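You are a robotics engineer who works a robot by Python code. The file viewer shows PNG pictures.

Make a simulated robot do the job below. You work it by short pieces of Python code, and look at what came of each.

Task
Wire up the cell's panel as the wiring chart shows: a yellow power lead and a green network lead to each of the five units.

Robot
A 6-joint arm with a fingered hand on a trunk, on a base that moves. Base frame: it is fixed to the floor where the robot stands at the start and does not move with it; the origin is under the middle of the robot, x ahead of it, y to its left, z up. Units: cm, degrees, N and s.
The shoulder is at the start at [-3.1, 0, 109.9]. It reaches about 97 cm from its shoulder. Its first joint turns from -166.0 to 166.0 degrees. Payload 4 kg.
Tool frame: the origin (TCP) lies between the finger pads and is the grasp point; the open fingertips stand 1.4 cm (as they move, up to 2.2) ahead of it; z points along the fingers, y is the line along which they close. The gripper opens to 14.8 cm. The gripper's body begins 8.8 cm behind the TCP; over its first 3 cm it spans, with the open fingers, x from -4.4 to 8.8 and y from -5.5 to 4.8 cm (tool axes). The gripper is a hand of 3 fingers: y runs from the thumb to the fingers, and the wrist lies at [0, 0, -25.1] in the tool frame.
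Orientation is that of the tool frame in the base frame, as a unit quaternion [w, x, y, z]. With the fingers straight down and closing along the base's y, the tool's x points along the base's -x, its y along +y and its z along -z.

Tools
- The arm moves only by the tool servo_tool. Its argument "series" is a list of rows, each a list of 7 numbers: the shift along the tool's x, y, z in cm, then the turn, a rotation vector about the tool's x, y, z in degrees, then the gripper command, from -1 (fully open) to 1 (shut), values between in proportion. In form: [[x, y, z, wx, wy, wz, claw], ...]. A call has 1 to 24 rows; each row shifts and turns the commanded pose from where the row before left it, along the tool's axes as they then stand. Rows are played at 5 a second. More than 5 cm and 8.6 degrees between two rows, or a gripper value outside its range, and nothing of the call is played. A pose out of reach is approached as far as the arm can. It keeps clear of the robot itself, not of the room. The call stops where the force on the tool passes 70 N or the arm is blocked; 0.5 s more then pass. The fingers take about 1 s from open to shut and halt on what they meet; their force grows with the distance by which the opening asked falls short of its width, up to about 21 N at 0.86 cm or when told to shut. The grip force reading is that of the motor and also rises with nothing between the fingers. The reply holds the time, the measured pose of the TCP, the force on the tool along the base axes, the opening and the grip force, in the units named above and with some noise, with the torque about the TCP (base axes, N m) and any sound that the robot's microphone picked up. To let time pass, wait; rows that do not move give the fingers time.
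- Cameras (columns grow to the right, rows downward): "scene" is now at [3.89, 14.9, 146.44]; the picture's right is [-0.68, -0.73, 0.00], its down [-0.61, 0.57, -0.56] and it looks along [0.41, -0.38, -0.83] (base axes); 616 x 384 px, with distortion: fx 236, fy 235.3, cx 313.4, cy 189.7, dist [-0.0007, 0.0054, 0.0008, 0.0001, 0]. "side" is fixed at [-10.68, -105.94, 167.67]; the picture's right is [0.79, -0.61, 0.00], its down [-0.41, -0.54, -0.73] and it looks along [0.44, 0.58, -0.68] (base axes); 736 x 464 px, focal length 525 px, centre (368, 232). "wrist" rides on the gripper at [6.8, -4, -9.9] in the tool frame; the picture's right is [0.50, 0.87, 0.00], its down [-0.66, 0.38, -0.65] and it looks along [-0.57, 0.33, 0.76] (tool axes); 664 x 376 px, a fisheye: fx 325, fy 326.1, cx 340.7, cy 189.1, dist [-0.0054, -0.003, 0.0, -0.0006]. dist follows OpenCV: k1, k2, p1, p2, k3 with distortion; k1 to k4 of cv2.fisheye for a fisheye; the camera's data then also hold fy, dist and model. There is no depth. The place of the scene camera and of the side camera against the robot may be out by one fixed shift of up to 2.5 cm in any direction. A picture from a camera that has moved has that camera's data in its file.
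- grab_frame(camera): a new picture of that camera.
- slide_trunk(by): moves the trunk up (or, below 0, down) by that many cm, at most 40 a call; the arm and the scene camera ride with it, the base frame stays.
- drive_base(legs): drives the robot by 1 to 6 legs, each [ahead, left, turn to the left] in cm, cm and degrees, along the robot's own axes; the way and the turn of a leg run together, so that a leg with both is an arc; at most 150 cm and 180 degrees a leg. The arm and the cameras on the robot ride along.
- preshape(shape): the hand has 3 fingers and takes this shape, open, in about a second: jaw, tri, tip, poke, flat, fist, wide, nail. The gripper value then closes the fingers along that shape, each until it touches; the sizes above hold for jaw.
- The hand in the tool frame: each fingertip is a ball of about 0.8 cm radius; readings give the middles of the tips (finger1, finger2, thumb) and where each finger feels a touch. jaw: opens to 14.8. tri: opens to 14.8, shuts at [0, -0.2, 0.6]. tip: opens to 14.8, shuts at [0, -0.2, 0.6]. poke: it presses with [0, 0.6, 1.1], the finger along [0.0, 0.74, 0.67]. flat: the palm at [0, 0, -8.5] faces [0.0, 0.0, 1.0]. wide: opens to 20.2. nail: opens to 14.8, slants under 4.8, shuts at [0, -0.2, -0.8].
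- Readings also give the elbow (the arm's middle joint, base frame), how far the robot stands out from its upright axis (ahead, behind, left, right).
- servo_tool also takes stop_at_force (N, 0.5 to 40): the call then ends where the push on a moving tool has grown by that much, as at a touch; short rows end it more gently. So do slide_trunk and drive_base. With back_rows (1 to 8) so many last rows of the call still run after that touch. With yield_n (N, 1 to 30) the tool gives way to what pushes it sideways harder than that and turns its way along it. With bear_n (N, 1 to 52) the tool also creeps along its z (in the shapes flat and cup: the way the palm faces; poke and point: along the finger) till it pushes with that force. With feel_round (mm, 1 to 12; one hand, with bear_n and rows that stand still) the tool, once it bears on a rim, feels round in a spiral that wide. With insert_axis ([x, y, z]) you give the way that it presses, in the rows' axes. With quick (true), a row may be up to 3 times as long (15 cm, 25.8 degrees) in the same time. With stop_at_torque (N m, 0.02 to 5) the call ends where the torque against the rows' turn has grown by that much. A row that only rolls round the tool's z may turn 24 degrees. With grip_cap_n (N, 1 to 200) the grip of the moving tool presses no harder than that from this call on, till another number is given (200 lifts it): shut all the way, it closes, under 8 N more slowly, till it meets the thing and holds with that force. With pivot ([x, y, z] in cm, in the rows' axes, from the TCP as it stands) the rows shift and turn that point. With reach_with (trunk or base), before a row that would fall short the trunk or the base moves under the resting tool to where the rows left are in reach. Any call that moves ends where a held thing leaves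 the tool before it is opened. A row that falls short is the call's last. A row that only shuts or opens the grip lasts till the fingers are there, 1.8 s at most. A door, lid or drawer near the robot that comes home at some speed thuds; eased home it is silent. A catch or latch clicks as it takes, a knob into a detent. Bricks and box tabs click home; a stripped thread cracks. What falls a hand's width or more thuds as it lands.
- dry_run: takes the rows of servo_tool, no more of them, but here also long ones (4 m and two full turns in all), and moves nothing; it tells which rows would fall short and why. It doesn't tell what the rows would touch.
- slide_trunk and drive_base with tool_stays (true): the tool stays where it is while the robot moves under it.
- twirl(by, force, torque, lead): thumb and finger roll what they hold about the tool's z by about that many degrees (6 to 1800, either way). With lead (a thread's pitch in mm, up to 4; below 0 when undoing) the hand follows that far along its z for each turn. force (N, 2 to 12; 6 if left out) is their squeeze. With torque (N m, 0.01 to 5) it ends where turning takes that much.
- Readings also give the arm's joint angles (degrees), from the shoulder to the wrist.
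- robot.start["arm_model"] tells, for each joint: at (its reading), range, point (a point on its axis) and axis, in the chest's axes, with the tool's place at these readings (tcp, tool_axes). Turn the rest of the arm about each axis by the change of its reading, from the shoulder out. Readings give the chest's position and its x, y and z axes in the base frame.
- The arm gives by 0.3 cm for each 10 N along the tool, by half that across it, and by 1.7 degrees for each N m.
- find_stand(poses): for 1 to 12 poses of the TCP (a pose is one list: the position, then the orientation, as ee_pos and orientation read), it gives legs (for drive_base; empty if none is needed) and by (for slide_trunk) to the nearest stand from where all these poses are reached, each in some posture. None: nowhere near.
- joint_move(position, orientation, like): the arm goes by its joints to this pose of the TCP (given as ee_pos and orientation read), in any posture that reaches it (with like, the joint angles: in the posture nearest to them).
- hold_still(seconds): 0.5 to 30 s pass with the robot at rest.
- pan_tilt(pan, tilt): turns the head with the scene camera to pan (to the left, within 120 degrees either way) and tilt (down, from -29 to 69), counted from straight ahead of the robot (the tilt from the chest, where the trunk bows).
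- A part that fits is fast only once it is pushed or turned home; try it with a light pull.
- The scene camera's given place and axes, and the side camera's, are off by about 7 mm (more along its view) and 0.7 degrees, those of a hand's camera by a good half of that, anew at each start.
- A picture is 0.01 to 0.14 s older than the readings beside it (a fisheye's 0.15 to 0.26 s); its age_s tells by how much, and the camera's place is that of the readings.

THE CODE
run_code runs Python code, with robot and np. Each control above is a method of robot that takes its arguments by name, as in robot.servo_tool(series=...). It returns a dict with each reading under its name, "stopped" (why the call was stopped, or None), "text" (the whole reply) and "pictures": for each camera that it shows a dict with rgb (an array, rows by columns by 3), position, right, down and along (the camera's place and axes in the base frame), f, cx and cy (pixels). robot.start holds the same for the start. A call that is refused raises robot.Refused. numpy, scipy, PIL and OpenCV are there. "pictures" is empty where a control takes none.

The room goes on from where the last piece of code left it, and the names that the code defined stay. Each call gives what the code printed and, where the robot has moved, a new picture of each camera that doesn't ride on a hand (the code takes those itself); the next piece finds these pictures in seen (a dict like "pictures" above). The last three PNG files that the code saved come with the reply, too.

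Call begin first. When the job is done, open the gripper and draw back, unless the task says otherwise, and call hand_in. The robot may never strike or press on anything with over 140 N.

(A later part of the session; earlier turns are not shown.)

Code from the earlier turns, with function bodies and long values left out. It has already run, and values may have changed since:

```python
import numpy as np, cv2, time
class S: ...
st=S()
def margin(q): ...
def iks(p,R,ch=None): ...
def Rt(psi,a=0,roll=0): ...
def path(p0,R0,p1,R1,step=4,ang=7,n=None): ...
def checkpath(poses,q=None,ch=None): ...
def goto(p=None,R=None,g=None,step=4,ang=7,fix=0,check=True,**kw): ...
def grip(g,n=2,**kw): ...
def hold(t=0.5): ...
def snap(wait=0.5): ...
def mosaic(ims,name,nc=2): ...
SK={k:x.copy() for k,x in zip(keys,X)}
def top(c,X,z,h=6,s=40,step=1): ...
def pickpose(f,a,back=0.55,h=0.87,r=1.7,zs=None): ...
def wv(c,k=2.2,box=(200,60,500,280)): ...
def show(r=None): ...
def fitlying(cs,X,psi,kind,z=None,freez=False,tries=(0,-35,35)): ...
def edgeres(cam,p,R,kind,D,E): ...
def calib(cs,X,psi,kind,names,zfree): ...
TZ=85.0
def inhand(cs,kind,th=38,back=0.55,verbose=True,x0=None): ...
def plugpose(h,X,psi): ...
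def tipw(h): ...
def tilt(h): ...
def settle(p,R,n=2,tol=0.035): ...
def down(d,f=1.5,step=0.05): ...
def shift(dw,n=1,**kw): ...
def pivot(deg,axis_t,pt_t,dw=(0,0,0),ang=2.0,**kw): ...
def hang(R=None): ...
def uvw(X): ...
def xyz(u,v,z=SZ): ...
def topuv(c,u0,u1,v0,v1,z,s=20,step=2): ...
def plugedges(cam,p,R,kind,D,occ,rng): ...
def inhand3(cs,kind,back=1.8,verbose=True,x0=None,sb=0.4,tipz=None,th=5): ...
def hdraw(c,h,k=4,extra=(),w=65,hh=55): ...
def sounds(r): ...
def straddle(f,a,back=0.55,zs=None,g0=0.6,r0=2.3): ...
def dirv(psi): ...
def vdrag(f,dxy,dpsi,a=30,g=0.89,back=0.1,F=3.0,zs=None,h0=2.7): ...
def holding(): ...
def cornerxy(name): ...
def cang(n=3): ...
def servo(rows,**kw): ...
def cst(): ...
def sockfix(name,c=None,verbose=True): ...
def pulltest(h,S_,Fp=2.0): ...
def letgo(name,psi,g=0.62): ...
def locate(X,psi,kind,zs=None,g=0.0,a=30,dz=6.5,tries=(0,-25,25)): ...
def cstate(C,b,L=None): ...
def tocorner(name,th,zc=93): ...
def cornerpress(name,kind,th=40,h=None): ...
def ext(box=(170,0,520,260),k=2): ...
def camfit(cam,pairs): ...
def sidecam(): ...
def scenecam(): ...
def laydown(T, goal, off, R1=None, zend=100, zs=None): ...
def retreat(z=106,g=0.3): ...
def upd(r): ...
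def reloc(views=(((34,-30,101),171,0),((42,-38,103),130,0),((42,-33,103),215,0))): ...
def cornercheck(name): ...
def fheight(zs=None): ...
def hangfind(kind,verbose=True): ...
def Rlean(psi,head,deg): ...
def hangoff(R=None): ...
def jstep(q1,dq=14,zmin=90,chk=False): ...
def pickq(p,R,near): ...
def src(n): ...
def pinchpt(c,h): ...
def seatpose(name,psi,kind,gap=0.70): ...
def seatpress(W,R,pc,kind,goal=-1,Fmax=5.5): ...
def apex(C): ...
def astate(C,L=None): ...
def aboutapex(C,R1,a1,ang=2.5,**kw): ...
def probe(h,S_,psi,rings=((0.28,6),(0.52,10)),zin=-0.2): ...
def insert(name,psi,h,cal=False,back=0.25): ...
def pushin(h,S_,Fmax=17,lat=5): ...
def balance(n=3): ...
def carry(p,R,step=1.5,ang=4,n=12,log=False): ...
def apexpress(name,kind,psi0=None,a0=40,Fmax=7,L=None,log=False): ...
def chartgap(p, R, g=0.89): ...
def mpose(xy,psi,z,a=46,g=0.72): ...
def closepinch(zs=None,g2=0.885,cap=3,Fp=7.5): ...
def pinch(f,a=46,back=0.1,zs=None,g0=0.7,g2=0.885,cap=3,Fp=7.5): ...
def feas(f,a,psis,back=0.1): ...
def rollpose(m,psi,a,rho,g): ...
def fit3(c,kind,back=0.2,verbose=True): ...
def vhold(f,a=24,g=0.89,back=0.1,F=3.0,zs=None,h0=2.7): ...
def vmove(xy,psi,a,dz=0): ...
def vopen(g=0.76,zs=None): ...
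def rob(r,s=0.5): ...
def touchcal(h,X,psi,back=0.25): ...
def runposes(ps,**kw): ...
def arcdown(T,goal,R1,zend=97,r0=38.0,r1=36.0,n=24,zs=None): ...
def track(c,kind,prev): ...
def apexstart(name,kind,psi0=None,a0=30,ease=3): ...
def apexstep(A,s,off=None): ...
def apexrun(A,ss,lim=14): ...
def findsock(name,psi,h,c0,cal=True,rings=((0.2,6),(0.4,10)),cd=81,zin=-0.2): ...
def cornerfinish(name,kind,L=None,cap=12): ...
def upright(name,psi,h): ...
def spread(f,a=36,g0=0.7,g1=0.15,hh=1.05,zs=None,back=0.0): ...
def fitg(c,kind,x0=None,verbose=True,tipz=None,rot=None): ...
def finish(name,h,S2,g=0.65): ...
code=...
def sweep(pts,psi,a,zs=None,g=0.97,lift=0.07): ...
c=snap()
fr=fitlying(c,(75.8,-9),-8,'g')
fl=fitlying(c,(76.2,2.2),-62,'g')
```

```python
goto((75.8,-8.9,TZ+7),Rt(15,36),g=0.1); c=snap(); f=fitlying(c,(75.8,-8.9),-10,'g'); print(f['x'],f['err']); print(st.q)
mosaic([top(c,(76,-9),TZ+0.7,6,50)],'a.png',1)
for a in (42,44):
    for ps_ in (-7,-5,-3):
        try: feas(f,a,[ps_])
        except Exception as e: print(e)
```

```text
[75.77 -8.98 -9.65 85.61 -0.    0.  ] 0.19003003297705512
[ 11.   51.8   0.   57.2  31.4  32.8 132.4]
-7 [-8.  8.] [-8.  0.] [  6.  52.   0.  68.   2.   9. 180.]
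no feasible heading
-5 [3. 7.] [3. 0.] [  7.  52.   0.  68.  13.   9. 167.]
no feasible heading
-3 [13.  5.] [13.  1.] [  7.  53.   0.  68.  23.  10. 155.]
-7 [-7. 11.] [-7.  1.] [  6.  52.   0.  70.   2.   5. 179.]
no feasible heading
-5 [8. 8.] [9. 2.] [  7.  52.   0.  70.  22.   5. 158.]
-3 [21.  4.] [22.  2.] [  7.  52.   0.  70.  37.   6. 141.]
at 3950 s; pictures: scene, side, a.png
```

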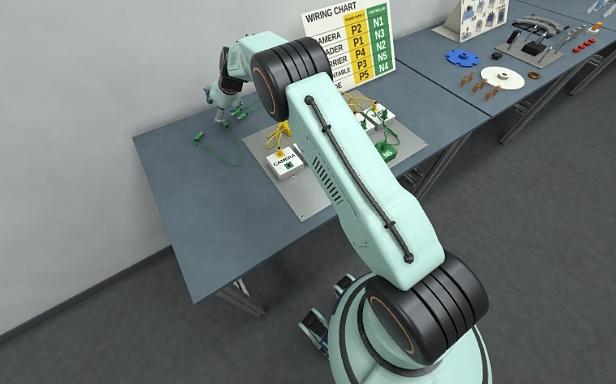

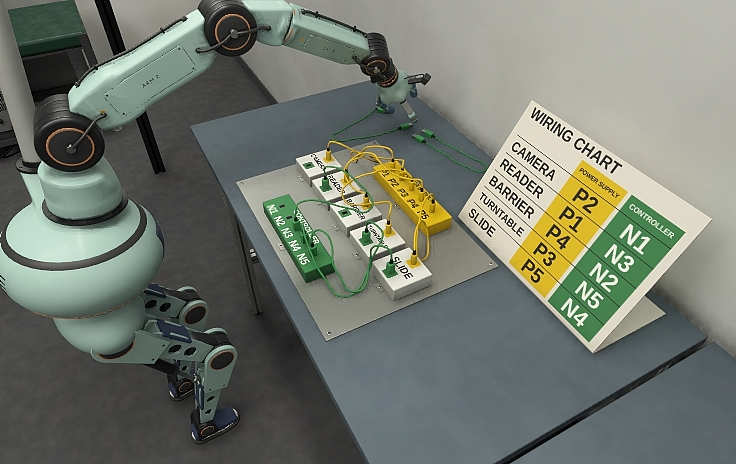

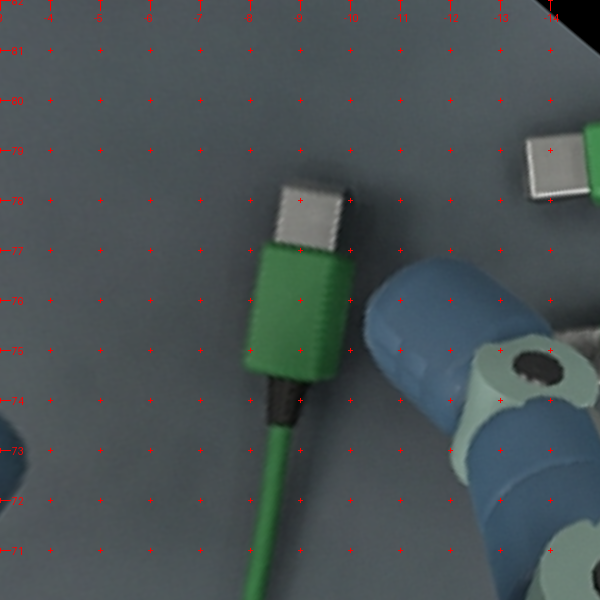

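```python
f2,p,R=feas(f,45,[-3.0])
c=pinch(f2,45,back=0.1,g0=0.66,g2=0.855,cap=4,Fp=3)
hh=inhand(c,'g',45,0.1); mosaic([hdraw(c,hh,4)],'a.png',1); print(st.q)
```

```text
-3.0 [29.  3.] [30.  3.] [  7.  52.   0.  71.  49.   5. 129.]
touch dz -0.13 0 [[1.43, 1.27, 1.44], [-1.37, 1.34, 1.53], None]
pressed 2 height 0.76 [0.47, 0.58, 4.26]
closed, height 0.79
p [75.88 -8.92 86.53] F [0.18, -0.47, 1.65] w 2.13 gf 4.4 tips [[1.38, 0.57, 0.41], [-1.38, 0.73, 0.39], [0.03, -1.49, 0.34]] {'touch': [[1.07, 0.88, 0.67], [-1.11, 0.87, 0.57], None]} 
p [75.95 -8.91 88.  ] F [0.0, -0.29, -0.38] w 2.12 gf 3.9 tips [[1.36, 0.61, 0.32], [-1.38, 0.73, 0.39], [0.03, -1.49, 0.34]] {'touch': [[0.75, 0.66, 0.5], [-0.73, 0.68, 0.43], None]} 
inhand tip [ 0.24 -1.15  2.44] ang [47.9  5.2  0.3] fing [ 0.   -0.33 -0.22] n [90, 18, 11] err 0.17
[  7.2  51.    0.   70.8  39.7   6.3 138.4]
at 3974 s; pictures: scene, side, a.png
```

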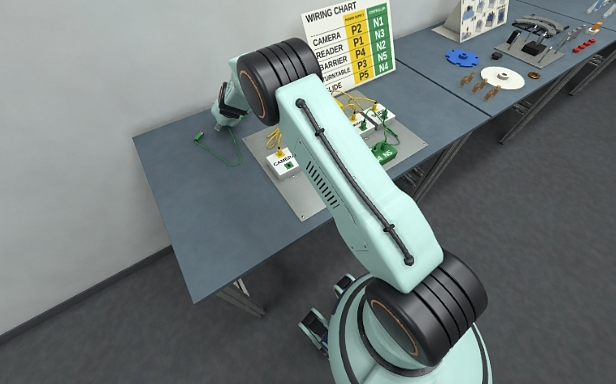

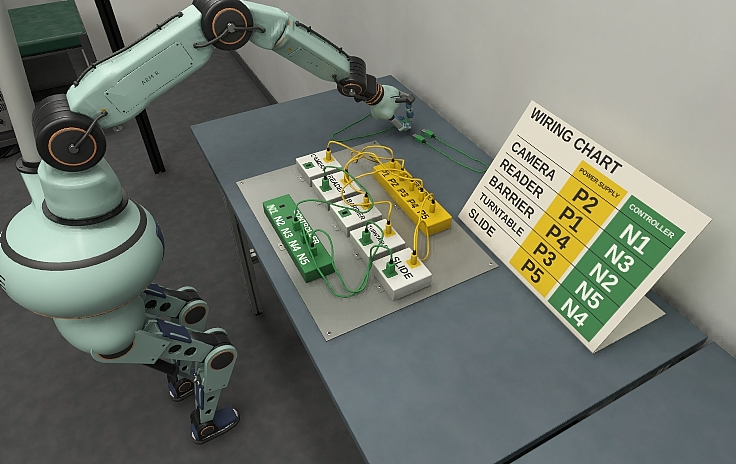

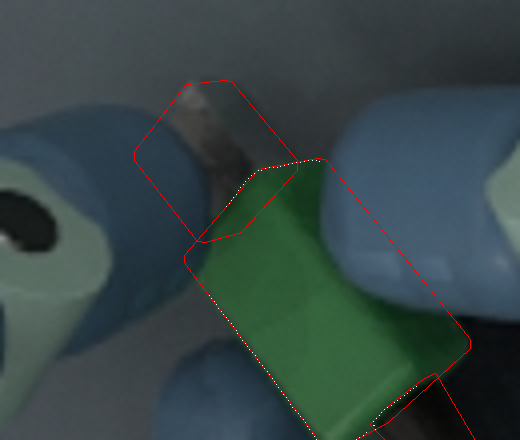

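```python
st.th=48
carry((75,-6,93),Rt(15,43),0.8,2,12,'g'); carry((64,7,94),Rt(45,42),1.0,3,12,'g'); carry((50,9,94),Rt(80,38),1.0,3,12,'g'); e1=ext((250,60,470,240),3)
carry((41,0,93.5),Rt(112,32),1.0,3,12,'g'); show(); mosaic([e1,ext((250,60,470,240),3)],'b.png',2); mosaic([wv(snap(),1.6,(100,0,664,376))],'a.png',1)
```

```text
at [75.  -6.  92.9] th 52 yaw 5 off 0.34 back 0.21 w 2.12 gf 3.9
 at [67.6  2.6 93.7] th 55 yaw 2 off 0.34 back 0.20 w 2.12 gf 4.1
 at [63.9  7.  94.1] th 56 yaw 1 off 0.33 back 0.20 w 2.12 gf 4.1
 at [52.8  8.5 94.1] th 59 yaw -1 off 0.36 back 0.19 w 2.12 gf 3.9
 at [50.   8.9 94.1] th 59 yaw -1 off 0.35 back 0.19 w 2.12 gf 4.0
(false loss in row 6)
 at [42.6  2.2 93.5] th 59 yaw -3 off 0.35 back 0.19 w 2.12 gf 3.9
 at [41.9  1.6 93.5] th 59 yaw -5 off 0.37 back 0.20 w 2.12 gf 4.0
p [41.86  1.63 93.49] F [0.26, 0.1, -0.25] w 2.12 gf 4.0 tips [[1.36, 0.61, 0.32], [-1.46, 0.73, 0.46], [0.03, -1.49, 0.34]] {'touch': [[0.85, 0.7, 0.35], [-0.73, 0.73, 0.41], None]}
at 4004 s; pictures: scene, side, b.png, a.png
```

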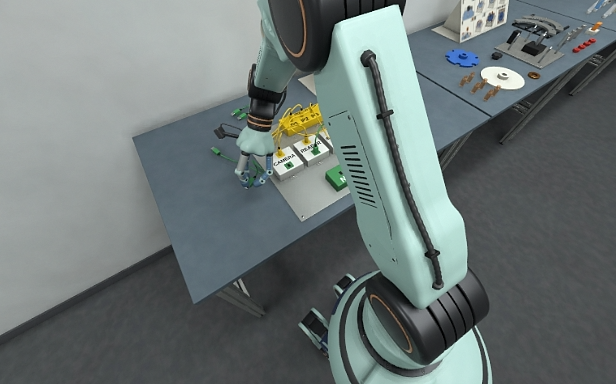

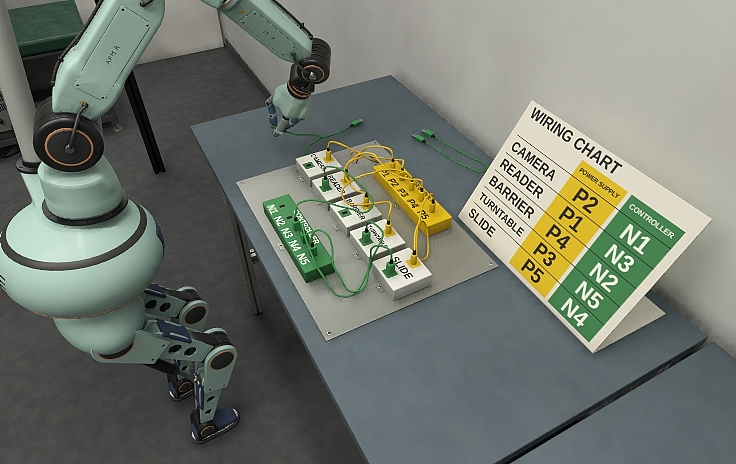

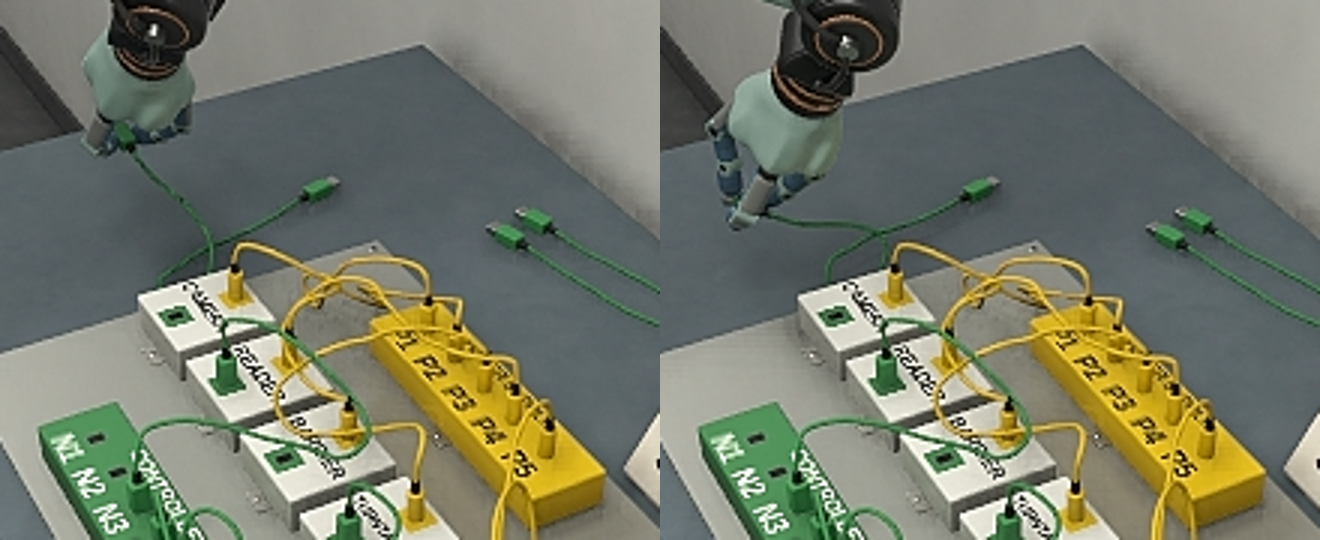

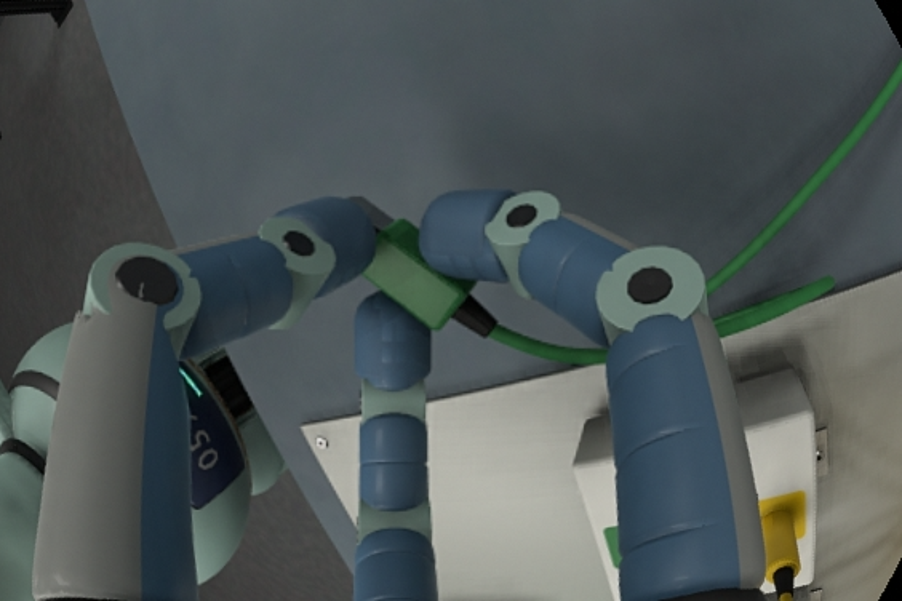

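```python
carry((36.5,-4.5,93.5),Rt(126,26),0.8,3,12,'g')
A=apexstart('CAM_FL','g',126,23); print(A['t']['th'],A['t']['roll']); mosaic([wv(snap(),1.6,(100,0,664,376))],'a.png',1)
A['W'][2:,3]=[0.35,0.15,0.05,0.0]
ok=apexrun(A,[0.6,1.0,1.25,1.5,1.75,2.0,2.25,2.5,2.75,3.0,3.33,3.67,4.0,4.33,4.67],lim=13)
```

```text
at [36.4 -4.5 93.6] th 60 yaw -5 off 0.35 back 0.19 w 2.12 gf 4.1
(false loss in row 6)
(false loss in row 4)
inhand tip [-0.14 -1.46  2.01] ang [59.  -4.5 -0.1] fing [-0.   -0.15 -0.18] n [104, 39, 9] err 0.27
58.824850967853436 -0.1432605636637321
s 0.60 off 0.00 th 59 roll -0.9 yaw -3.8 l [-0.01 -0.17 -0.13] n 147 e 0.24 F [ 0.3 -0.1 -0.2] [1, 1, 0] 2.21
s 1.00 off -0.03 th 56 roll -0.7 yaw -2.5 l [ 0.01 -0.15 -0.21] n 153 e 0.26 F [-0.3 -0.7 -0.5] [1, 1, 0] 2.21
s 1.25 off -0.02 th 53 roll 0.6 yaw -1.7 l [ 0.03 -0.1  -0.23] n 165 e 0.30 F [-0.1 -0.3 -0.3] [1, 1, 0] 2.21
s 1.50 off 0.02 th 52 roll 1.1 yaw -2.2 l [ 0.05 -0.06 -0.29] n 164 e 0.31 F [ 0.1 -0.5 -0.6] [1, 1, 0] 2.21
(false loss in row 3)
s 1.75 off 0.03 th 48 roll -0.8 yaw -3.3 l [ 0.05  0.03 -0.33] n 174 e 0.23 F [-0.3 -0.7 -0. ] [1, 1, 0] 2.22
s 2.00 off -0.04 th 42 roll -3.2 yaw -3.0 l [ 0.07  0.2  -0.37] n 177 e 0.34 F [-0.7 -0.7 -0.4] [1, 1, 0] 2.21
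(false loss in row 2)
s 2.25 off -0.13 th 38 roll -5.0 yaw -3.3 l [ 0.05  0.28 -0.36] n 177 e 0.29 F [ 0.1 -0.3 -0.4] [1, 1, 0] 2.21
(false loss in row 2)
s 2.50 off -0.17 th 35 roll -6.3 yaw -3.2 l [ 0.05  0.31 -0.35] n 177 e 0.36 F [-0.5 -0.5  0.1] [1, 1, 0] 2.21
s 2.75 off -0.25 th 32 roll -5.1 yaw -3.5 l [ 0.05  0.4  -0.39] n 177 e 0.31 F [-0.1 -1.  -0.3] [1, 1, 0] 2.21
s 3.00 off -0.24 th 30 roll -5.3 yaw -3.6 l [ 0.04  0.44 -0.4 ] n 179 e 0.32 F [-0.  -0.4  0. ] [1, 1, 0] 2.21
s 3.33 off -0.25 th 24 roll -5.8 yaw -2.8 l [ 0.03  0.61 -0.44] n 178 e 0.30 F [ 0.1 -0.3 -0.2] [1, 1, 0] 2.22
s 3.67 off -0.27 th 18 roll -7.3 yaw -2.2 l [ 0.03  0.71 -0.49] n 177 e 0.27 F [ 0.2 -0.7  0.2] [1, 1, 1] 2.18
s 4.00 off -0.35 th 16 roll -8.5 yaw -1.0 l [ 0.02  0.76 -0.48] n 179 e 0.28 F [-0.4 -0.9  0.4] [1, 1, 1] 1.98
s 4.33 off -0.35 th 13 roll -6.9 yaw -1.5 l [ 0.01  0.74 -0.41] n 177 e 0.30 F [-0.1 -1.6 -0.2] [1, 1, 1] 1.99
s 4.67 off -0.31 th 11 roll -6.0 yaw -1.0 l [ 0.02  0.73 -0.39] n 165 e 0.27 F [-1.6 -2.6 -0.3] [1, 1, 1] 1.97
at 4043 s; pictures: scene, side, a.png, b.png
```

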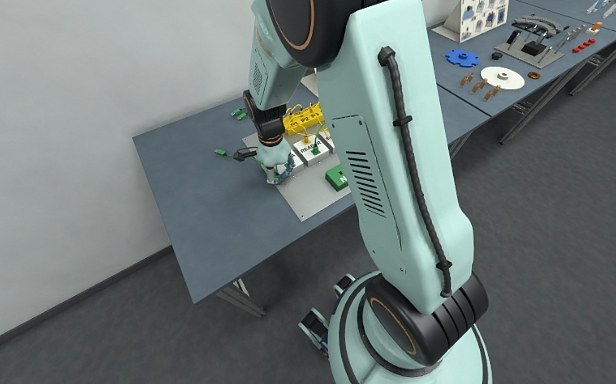

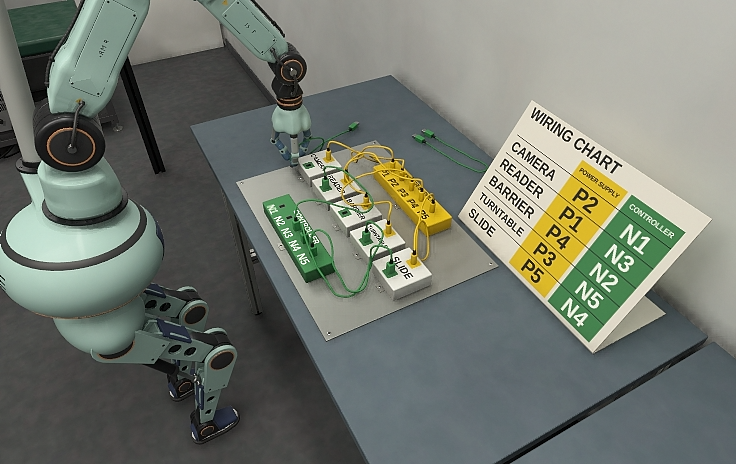

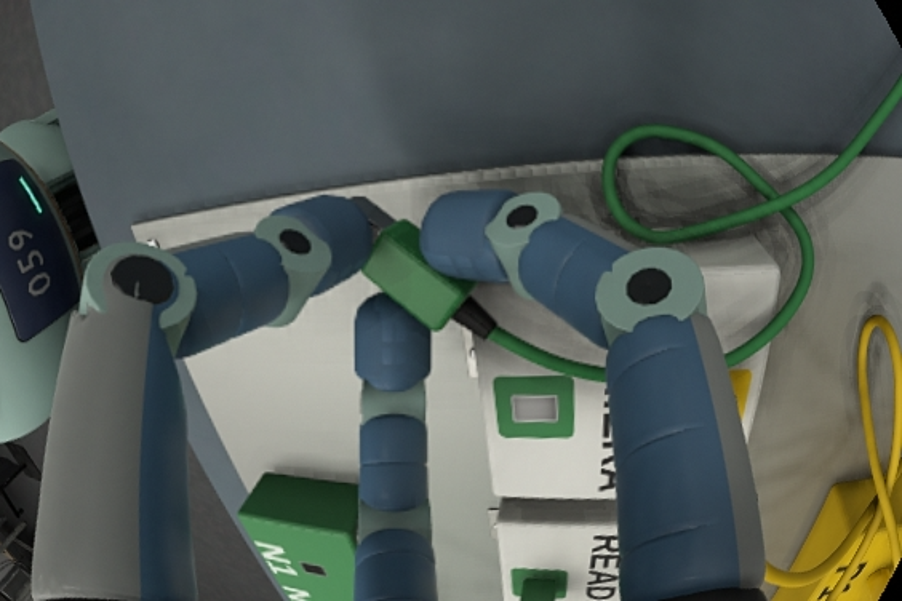

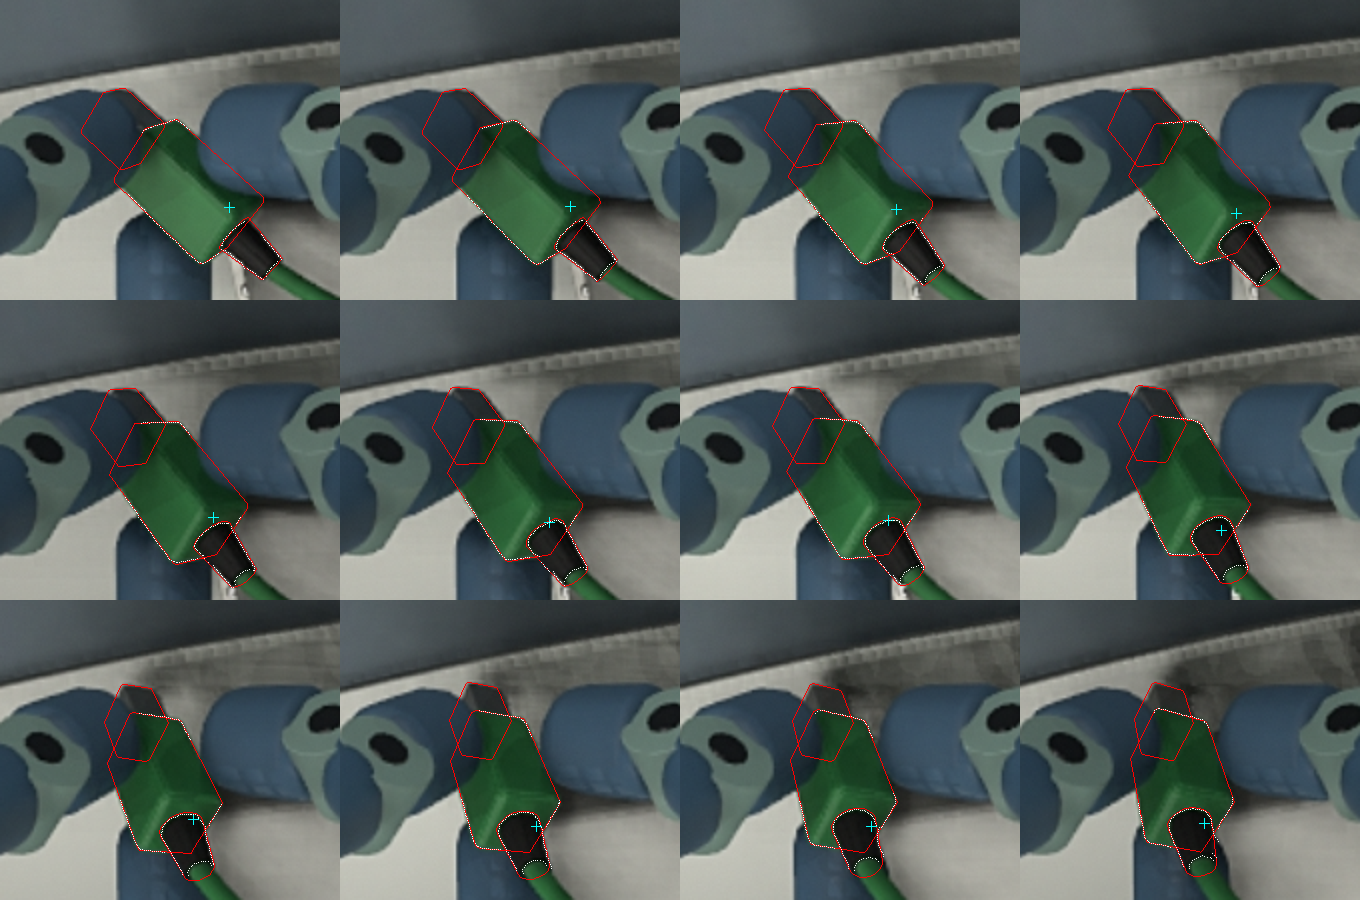

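```python
apexstep(A,4.9,-0.2)
h=cornerfinish('CAM_FL','g',[],12)
runposes(path(st.p,st.R,np.array([42,3,104.]),Rlean(160,180,0),1.5,6)); E=[ext((250,20,470,240),2)]
runposes(path(st.p,st.R,np.array([50,4,118.]),Rlean(171,180,3),1.2,6)); E.append(ext((250,20,470,240),2))
runposes(path(st.p,st.R,np.array([48,4,124.]),Rlean(171,180,6),0.6,6)); runposes(path(st.p,st.R,np.array([40,6,125.5]),Rlean(171,180,10),0.5,3)); E.append(ext((200,20,420,240),2)); show(); mosaic(E,'b.png',3)
c=snap(); h=fitg(c,'g',h['x0']); mosaic([hdraw(c,h,4)],'c.png',1)
```

```text
s 4.90 off -0.20 th 9 roll -8.7 yaw -2.3 l [ 0.02  0.76 -0.37] n 161 e 0.31 F [-0.6 -1.5  0.1] [1, 1, 1] 1.97
out 0.00 side -0.26 z 2.95 Fb 1.9 Fz -0.2 [True, True, True] 1.97
out 0.02 side -0.31 z 2.75 Fb 2.3 Fz 0.5 [True, True, True] 1.98
balance (array([ 0.03, -0.18]), array([1.57, 1.52, 1.62]))
p [39.85 -6.14 94.63] F [0.06, 0.29, 0.04] w 1.48 gf 9.7 tips [[1.39, 0.7, 0.48], [-1.2, 0.7, 0.46], [-0.03, -1.41, 0.56]] {'touch': [[0.82, 0.4, 0.49], [-0.71, 0.45, 0.49], [0.08, -0.82, 0.63]]} 
fitg p [ 0.07 -0.18  0.47] tip [-0.09 -0.5   2.99] ang [  7.6  -2.9 -11.8] bias -0.71 n [82, 67, 16] err 0.27
p [ 39.89   6.06 125.59] F [0.3, 0.5, 0.0] w 1.47 gf 9.5 tips [[1.31, 0.67, 0.49], [-1.22, 0.68, 0.5], [0.04, -1.33, 0.47]] {'touch': [[0.85, 0.37, 0.54], [-0.56, 0.47, 0.55], [0.1, -0.72, 0.55]]} 
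fitg p [ 0.02 -0.12  0.59] tip [-0.11 -0.38  3.12] ang [  6.2  -2.4 -10.7] bias -0.56 n [72, 70, 16] err 0.32
at 4067 s; pictures: scene, side, a.png, b.png, c.png
```

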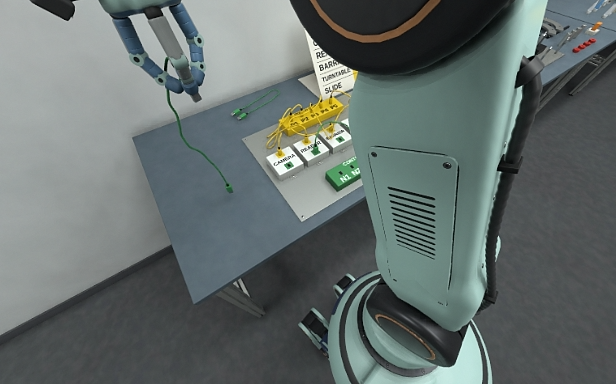

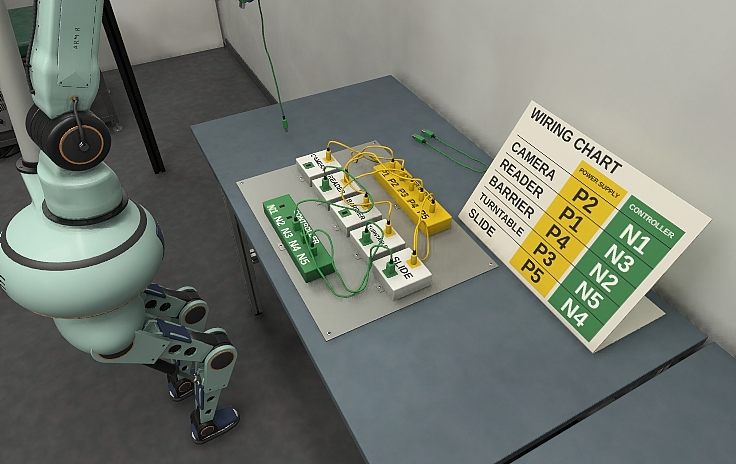

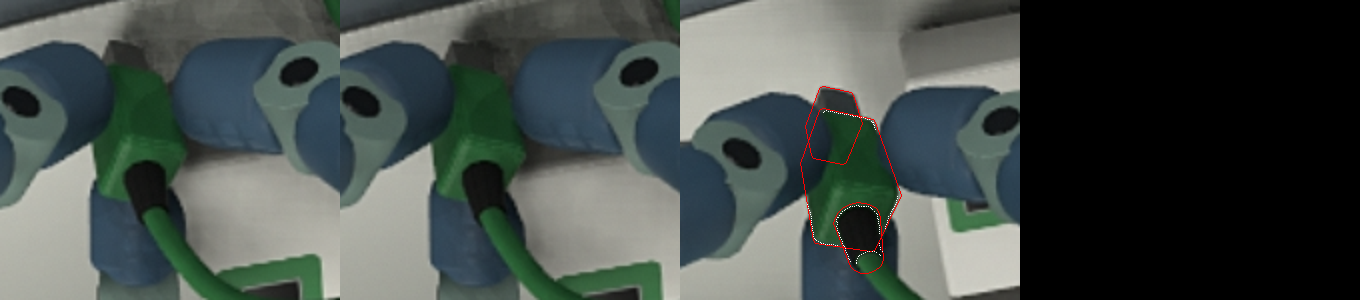

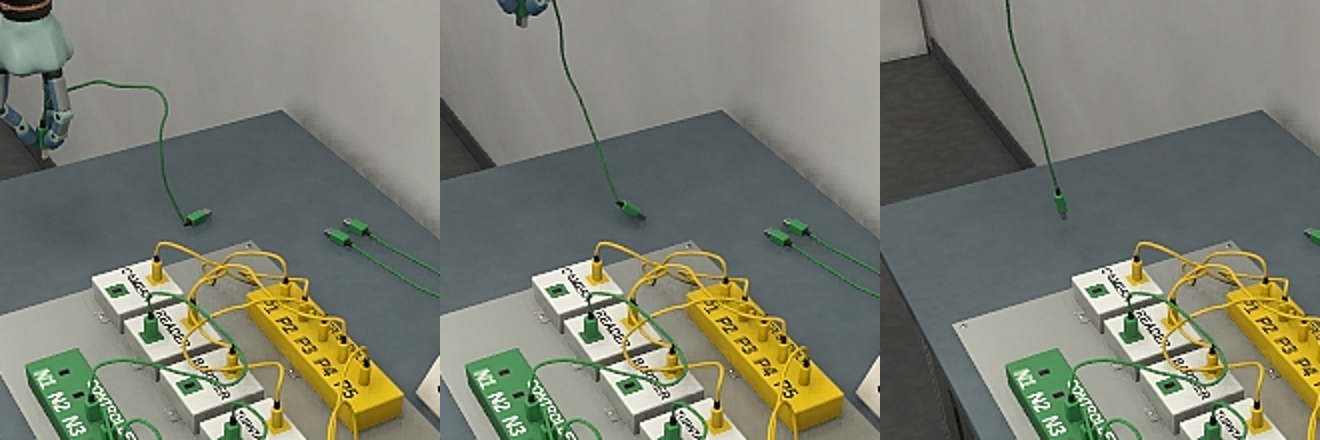

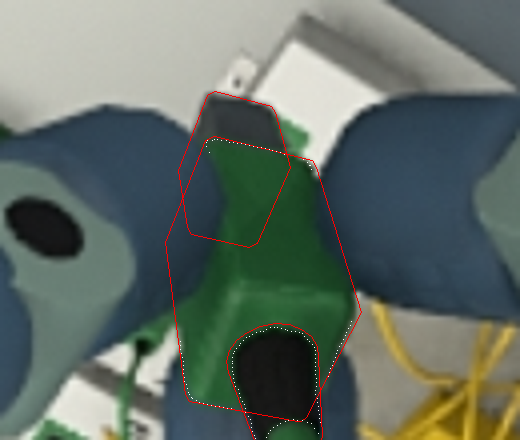

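```python
runposes(path(st.p,st.R,np.array([30.5,9,124]),Rlean(171,180,17),0.4,3)); hold(2); off=hangfind('g'); hold(0.7); off=(off+hangfind('g'))/2; print(st.p+off,st.q)
T=np.array([35.0,10.0,TZ]); runposes(path(st.p,st.R,T-off+[0,0,0.3],st.R,0.4,3)); hold(1)
arcdown(T,(32.0,-22.5),Rt(150,0),zend=99,r0=35.5,r1=35.0,zs=TZ); c0=snap(); h=fitg(c0,'g',h['x0']); show()
mosaic([ext((200,100,460,310),3)],'b.png',1); mosaic([wv(c0,2,(100,0,600,376))],'a.png',1)
```

```text
hang [  5.07   0.75 -38.14] [0.03 0.03]
hang [  4.95   0.8  -38.13] [0.03 0.03]
[35.57  9.75 85.82] [-14.1  -2.    0.   87.4   2.2 102.3  23.2]
drag 0.3
fitg p [ 0.14 -0.16  0.53] tip [-0.01 -0.4   3.06] ang [  5.9  -2.8 -15.5] bias -0.66 n [81, 69, 17] err 0.34
p [ 31.72 -22.54  98.98] F [0.26, 0.3, -0.41] w 1.39 gf 7.9 tips [[1.38, 0.67, 0.61], [-1.01, 0.68, 0.54], [0.04, -1.33, 0.47]] {'touch': [[0.97, 0.3, 0.54], [-0.55, 0.51, 0.48], [0.16, -0.84, 0.65]]}
at 4085 s; pictures: scene, side, b.png, a.png
```

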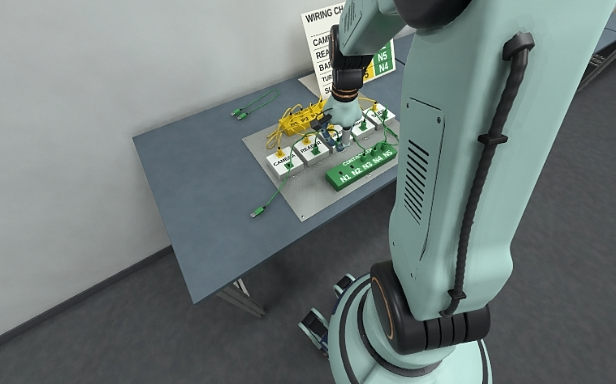

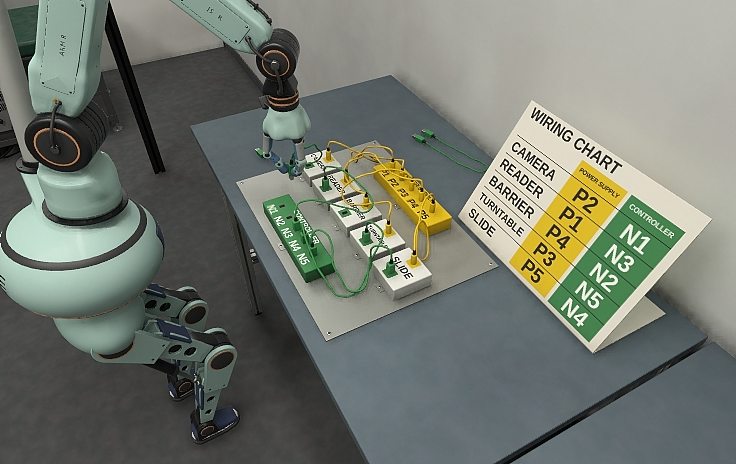

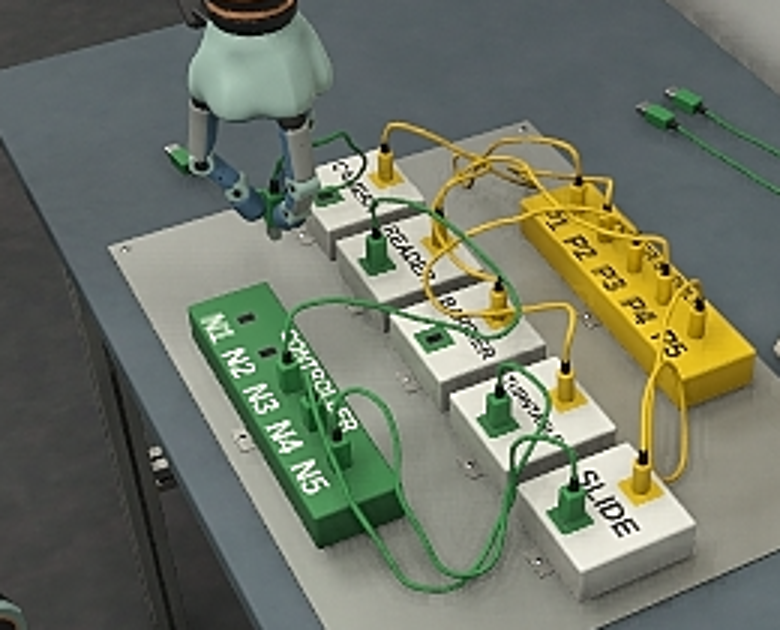

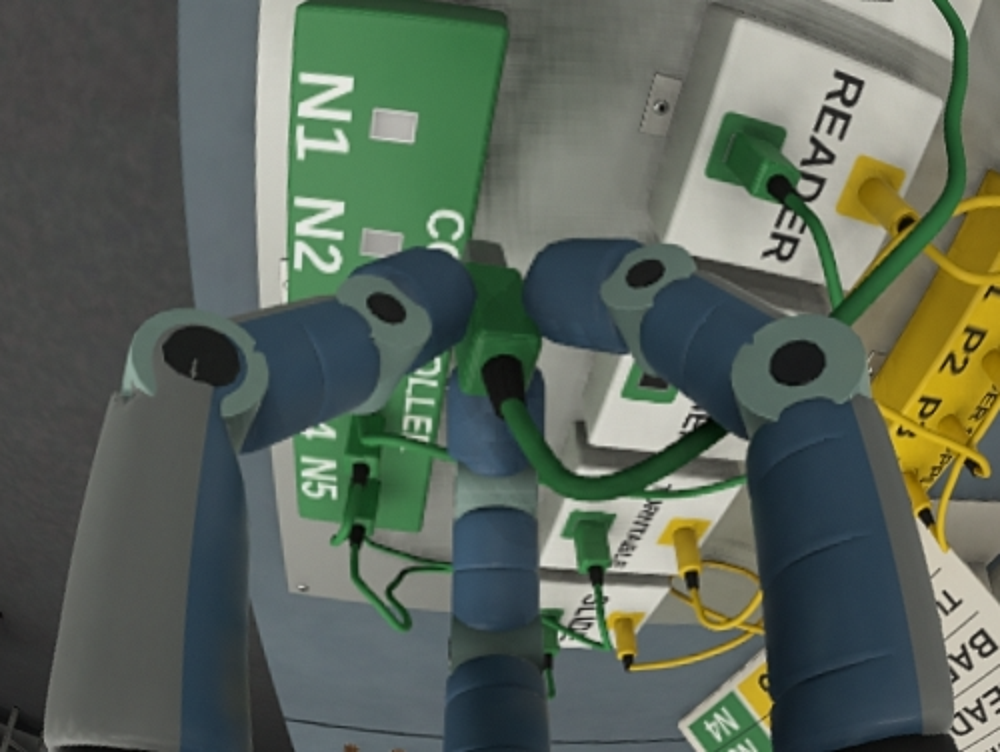

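```python
carry((32,-22,97.5),Rt(238,0),1.5,6); c0=snap(); hg=fitg(c0,'g',h['x0']); hh=fitg(c0,'h',(hg['p'],np.array([3,3,10.])),rot=-120); show(); mosaic([hdraw(c0,hg,5),hdraw(c0,hh,5)],'a.png',2)
```

```text
fitg p [ 0.06 -0.08  0.64] tip [-0.08 -0.3   3.18] ang [  5.2  -2.6 -15.8] bias -0.57 n [58, 69, 16] err 0.37
fitg p [-0.03 -0.01  0.79] tip [-0.15 -0.23  3.32] ang [ 0.5  5.5 12.2] bias -0.34 n [61, 69, 17] err 0.36
p [ 32.14 -22.    97.45] F [-0.1, 0.44, -0.1] w 1.42 gf 8.4 tips [[1.28, 0.68, 0.58], [-1.16, 0.71, 0.54], [-0.09, -1.36, 0.43]] {'touch': [[1.04, 0.3, 0.52], [-0.57, 0.55, 0.5], [0.19, -0.78, 0.65]]}
at 4089 s; pictures: scene, side, a.png
```

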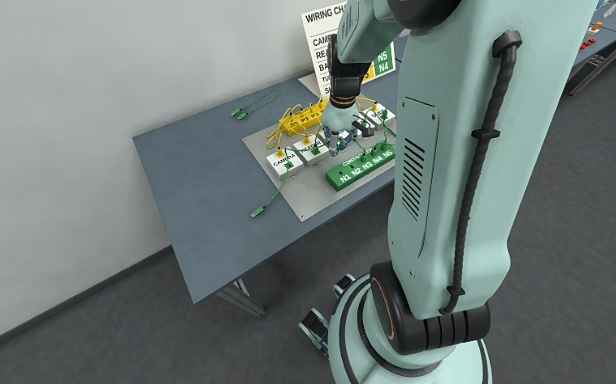

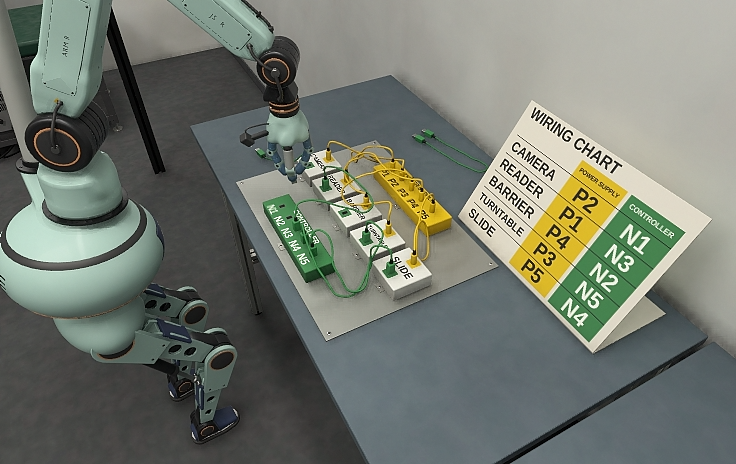

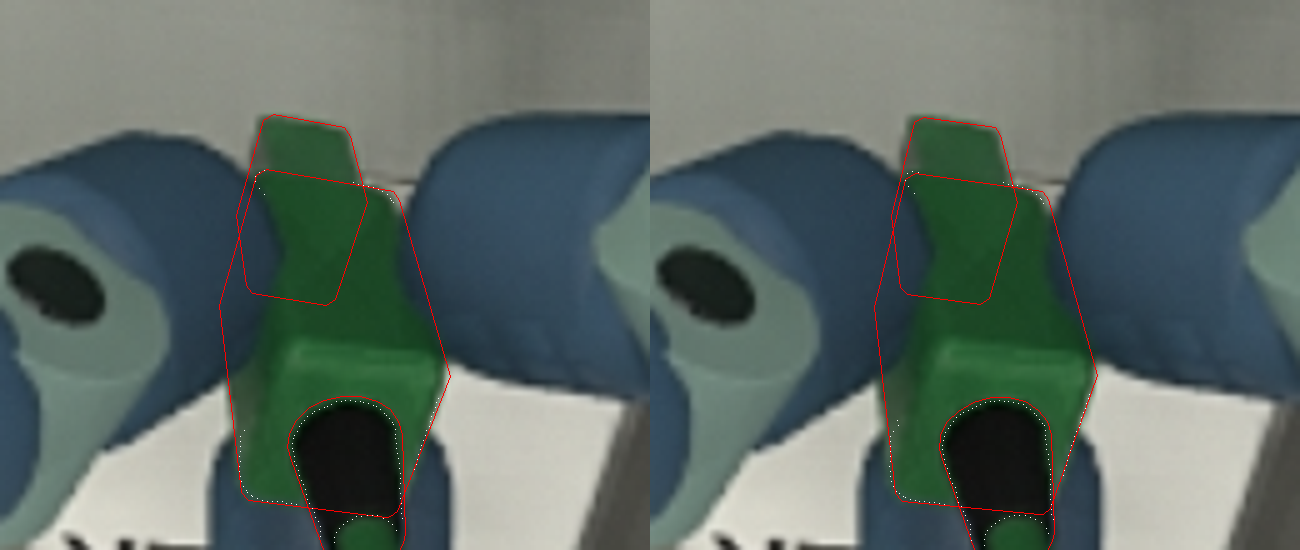

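```python
h=hg; p,R=plugpose(h,SK['N2']+dirv(61)*2.5+[0,0,4.0],261); carry(p,R,1.5,6)
h,S2=findsock('N2',261,h,c0,cd=81,zin=-0.13,rings=((0.18,6),)); print(S2); show(); mosaic([ext((220,130,420,300),4)],'b.png',1)
```

```text
socket not seen
touch dz -0.01 F 1.0
fitg p [ 0.06 -0.07  0.66] tip [-0.08 -0.28  3.19] ang [  5.   -2.4 -16.4] bias -0.54 n [58, 69, 16] err 0.35
probe [0. 0.] z -0.11 [0.42, -1.01, 0.93]
probe [0.18 0.  ] z -0.13 [-0.13, -1.05, 0.71]
probe [0.09 0.16] z -0.07 [-0.21, 0.01, 0.27]
probe [-0.09  0.16] z 0.03 [0.16, -0.43, 0.54]
probe [-0.18  0.  ] z 0.07 [0.14, -0.06, 1.3]
probe [-0.09 -0.16] z 0.08 [-0.12, -0.3, 0.39]
probe [ 0.09 -0.16] z 0.01 [-0.23, -0.13, 0.29]
None
p [ 28.14 -26.05  92.38] F [0.32, 0.06, -0.22] w 0.81 gf 8.9 tips [[0.81, 1.01, 0.46], [-0.57, 0.31, 0.24], [-0.02, -1.31, 0.61]] {'touch': [[0.64, 0.53, 0.43], [0.08, 0.13, 0.41], [0.14, -0.69, 0.61]]}
at 4135 s; pictures: scene, side, a.png, b.png
```

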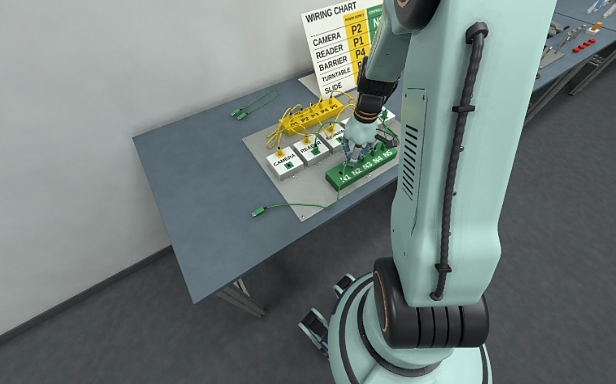

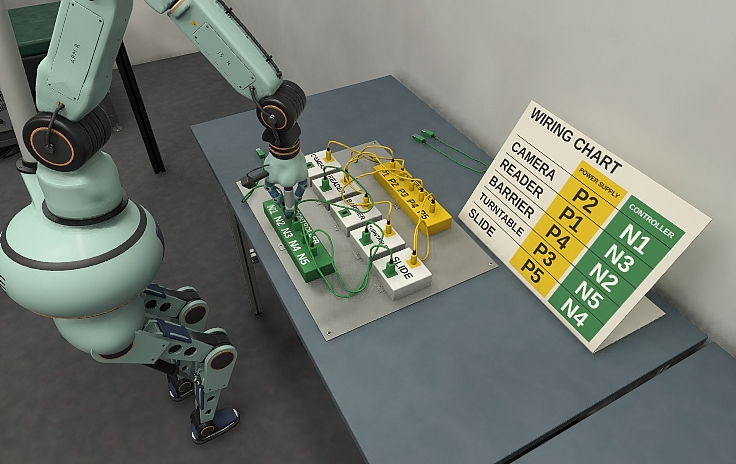

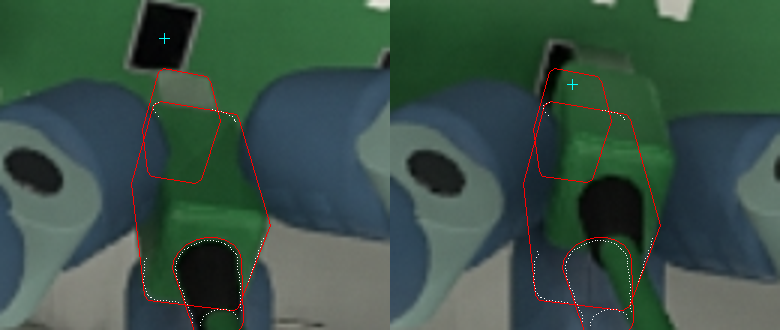

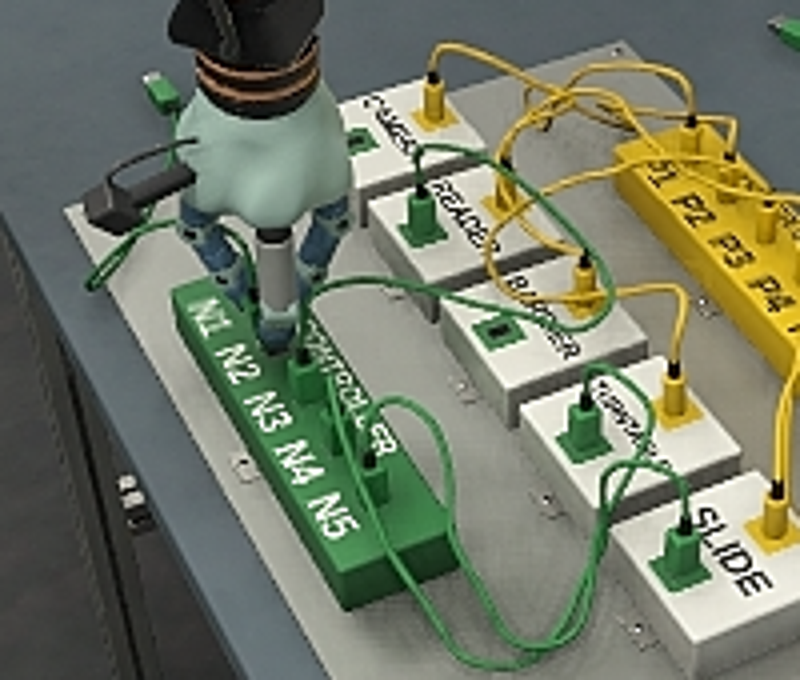

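```python
st.rot=-120; shift(dirv(351)*3.2+dirv(81)*1.5+[0,0,2.5],3); c0=snap(); show()
HS=[fitg(c0,'h',(np.array([x,y,0.55]),np.array([a,0,8.]))) for x,y,a in ((0.7,-0.2,8),(0.8,-0.1,12),(0.6,-0.25,5))]
mosaic([hdraw(c0,x,4) for x in HS],'a.png',3)
```

```text
p [ 31.5  -25.12  94.85] F [0.31, 0.19, -0.05] w 0.77 gf 8.3 tips [[0.69, 0.98, 0.5], [-0.46, 0.14, 0.34], [-0.03, -1.2, 0.59]] {'touch': [[0.46, 0.51, 0.47], [0.18, 0.17, 0.37], [0.19, -0.78, 0.63]]} 
fitg p [ 0.95 -0.3   0.56] tip [ 0.6  -0.19  3.08] ang [ 8.4  0.9 13.2] bias -0.44 n [67, 40, 14] err 0.38
fitg p [ 0.95 -0.3   0.56] tip [ 0.6  -0.19  3.07] ang [ 8.4  0.9 13.3] bias -0.44 n [67, 40, 14] err 0.37
fitg p [ 0.96 -0.3   0.56] tip [ 0.6  -0.2   3.08] ang [ 8.4  1.  13.2] bias -0.46 n [68, 39, 13] err 0.38
at 4141 s; pictures: scene, side, a.png
```

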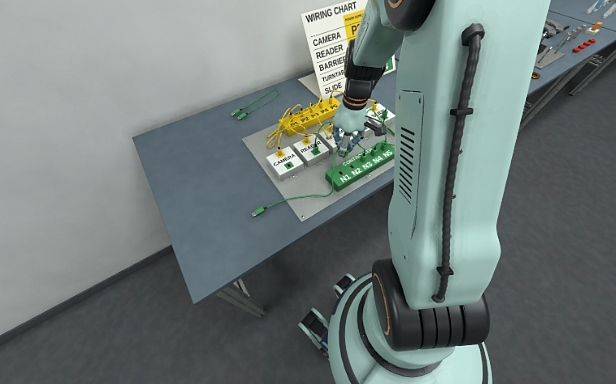

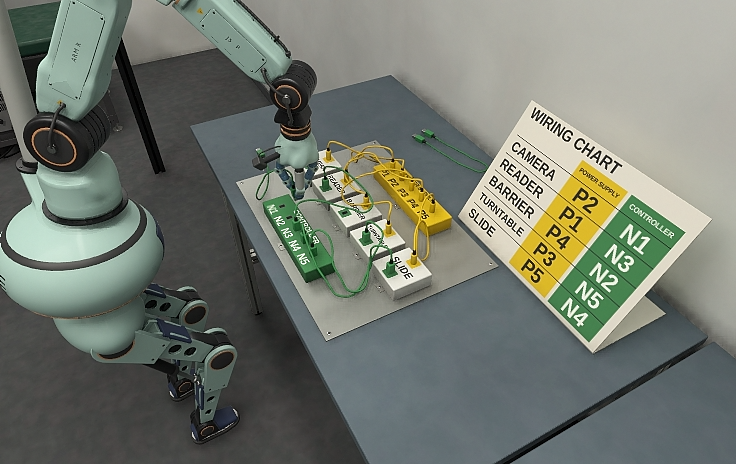

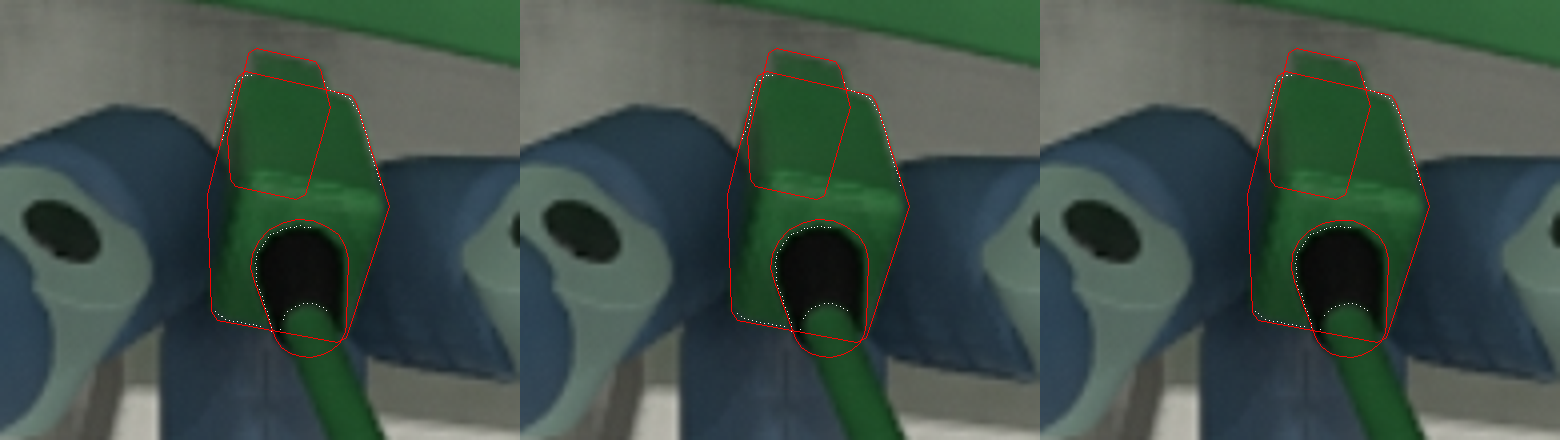

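```python
h=HS[0]; S2=SK['N2']+[0.03,0.0,0]
p,R=plugpose(h,S2+[0,0,1.0],351); goto(p,R,step=1.2,ang=3); p,R=plugpose(h,S2+[0,0,0.35],351); goto(p,R,step=0.4); settle(p,R,1,0.06); c1=snap()
down(1.0,4.0,0.1); hold(); print(tipw(h)-S2); show(); c=snap(); mosaic([hdraw(c1,h,5,[SK['N2']]),hdraw(c,h,5,[SK['N2']])],'a.png',2)
```

```text
[ 0.02 -0.07 -0.17]
p [ 29.02 -26.13  91.61] F [0.05, 0.36, 1.23] w 0.7 gf 8.2 tips [[0.62, 1.1, 0.53], [-0.47, 0.24, 0.21], [-0.03, -1.2, 0.59]] {'touch': [[0.5, 0.59, 0.49], [0.23, -0.03, 0.33], [0.11, -0.69, 0.62]]}
at 4151 s; pictures: scene, side, a.png
```

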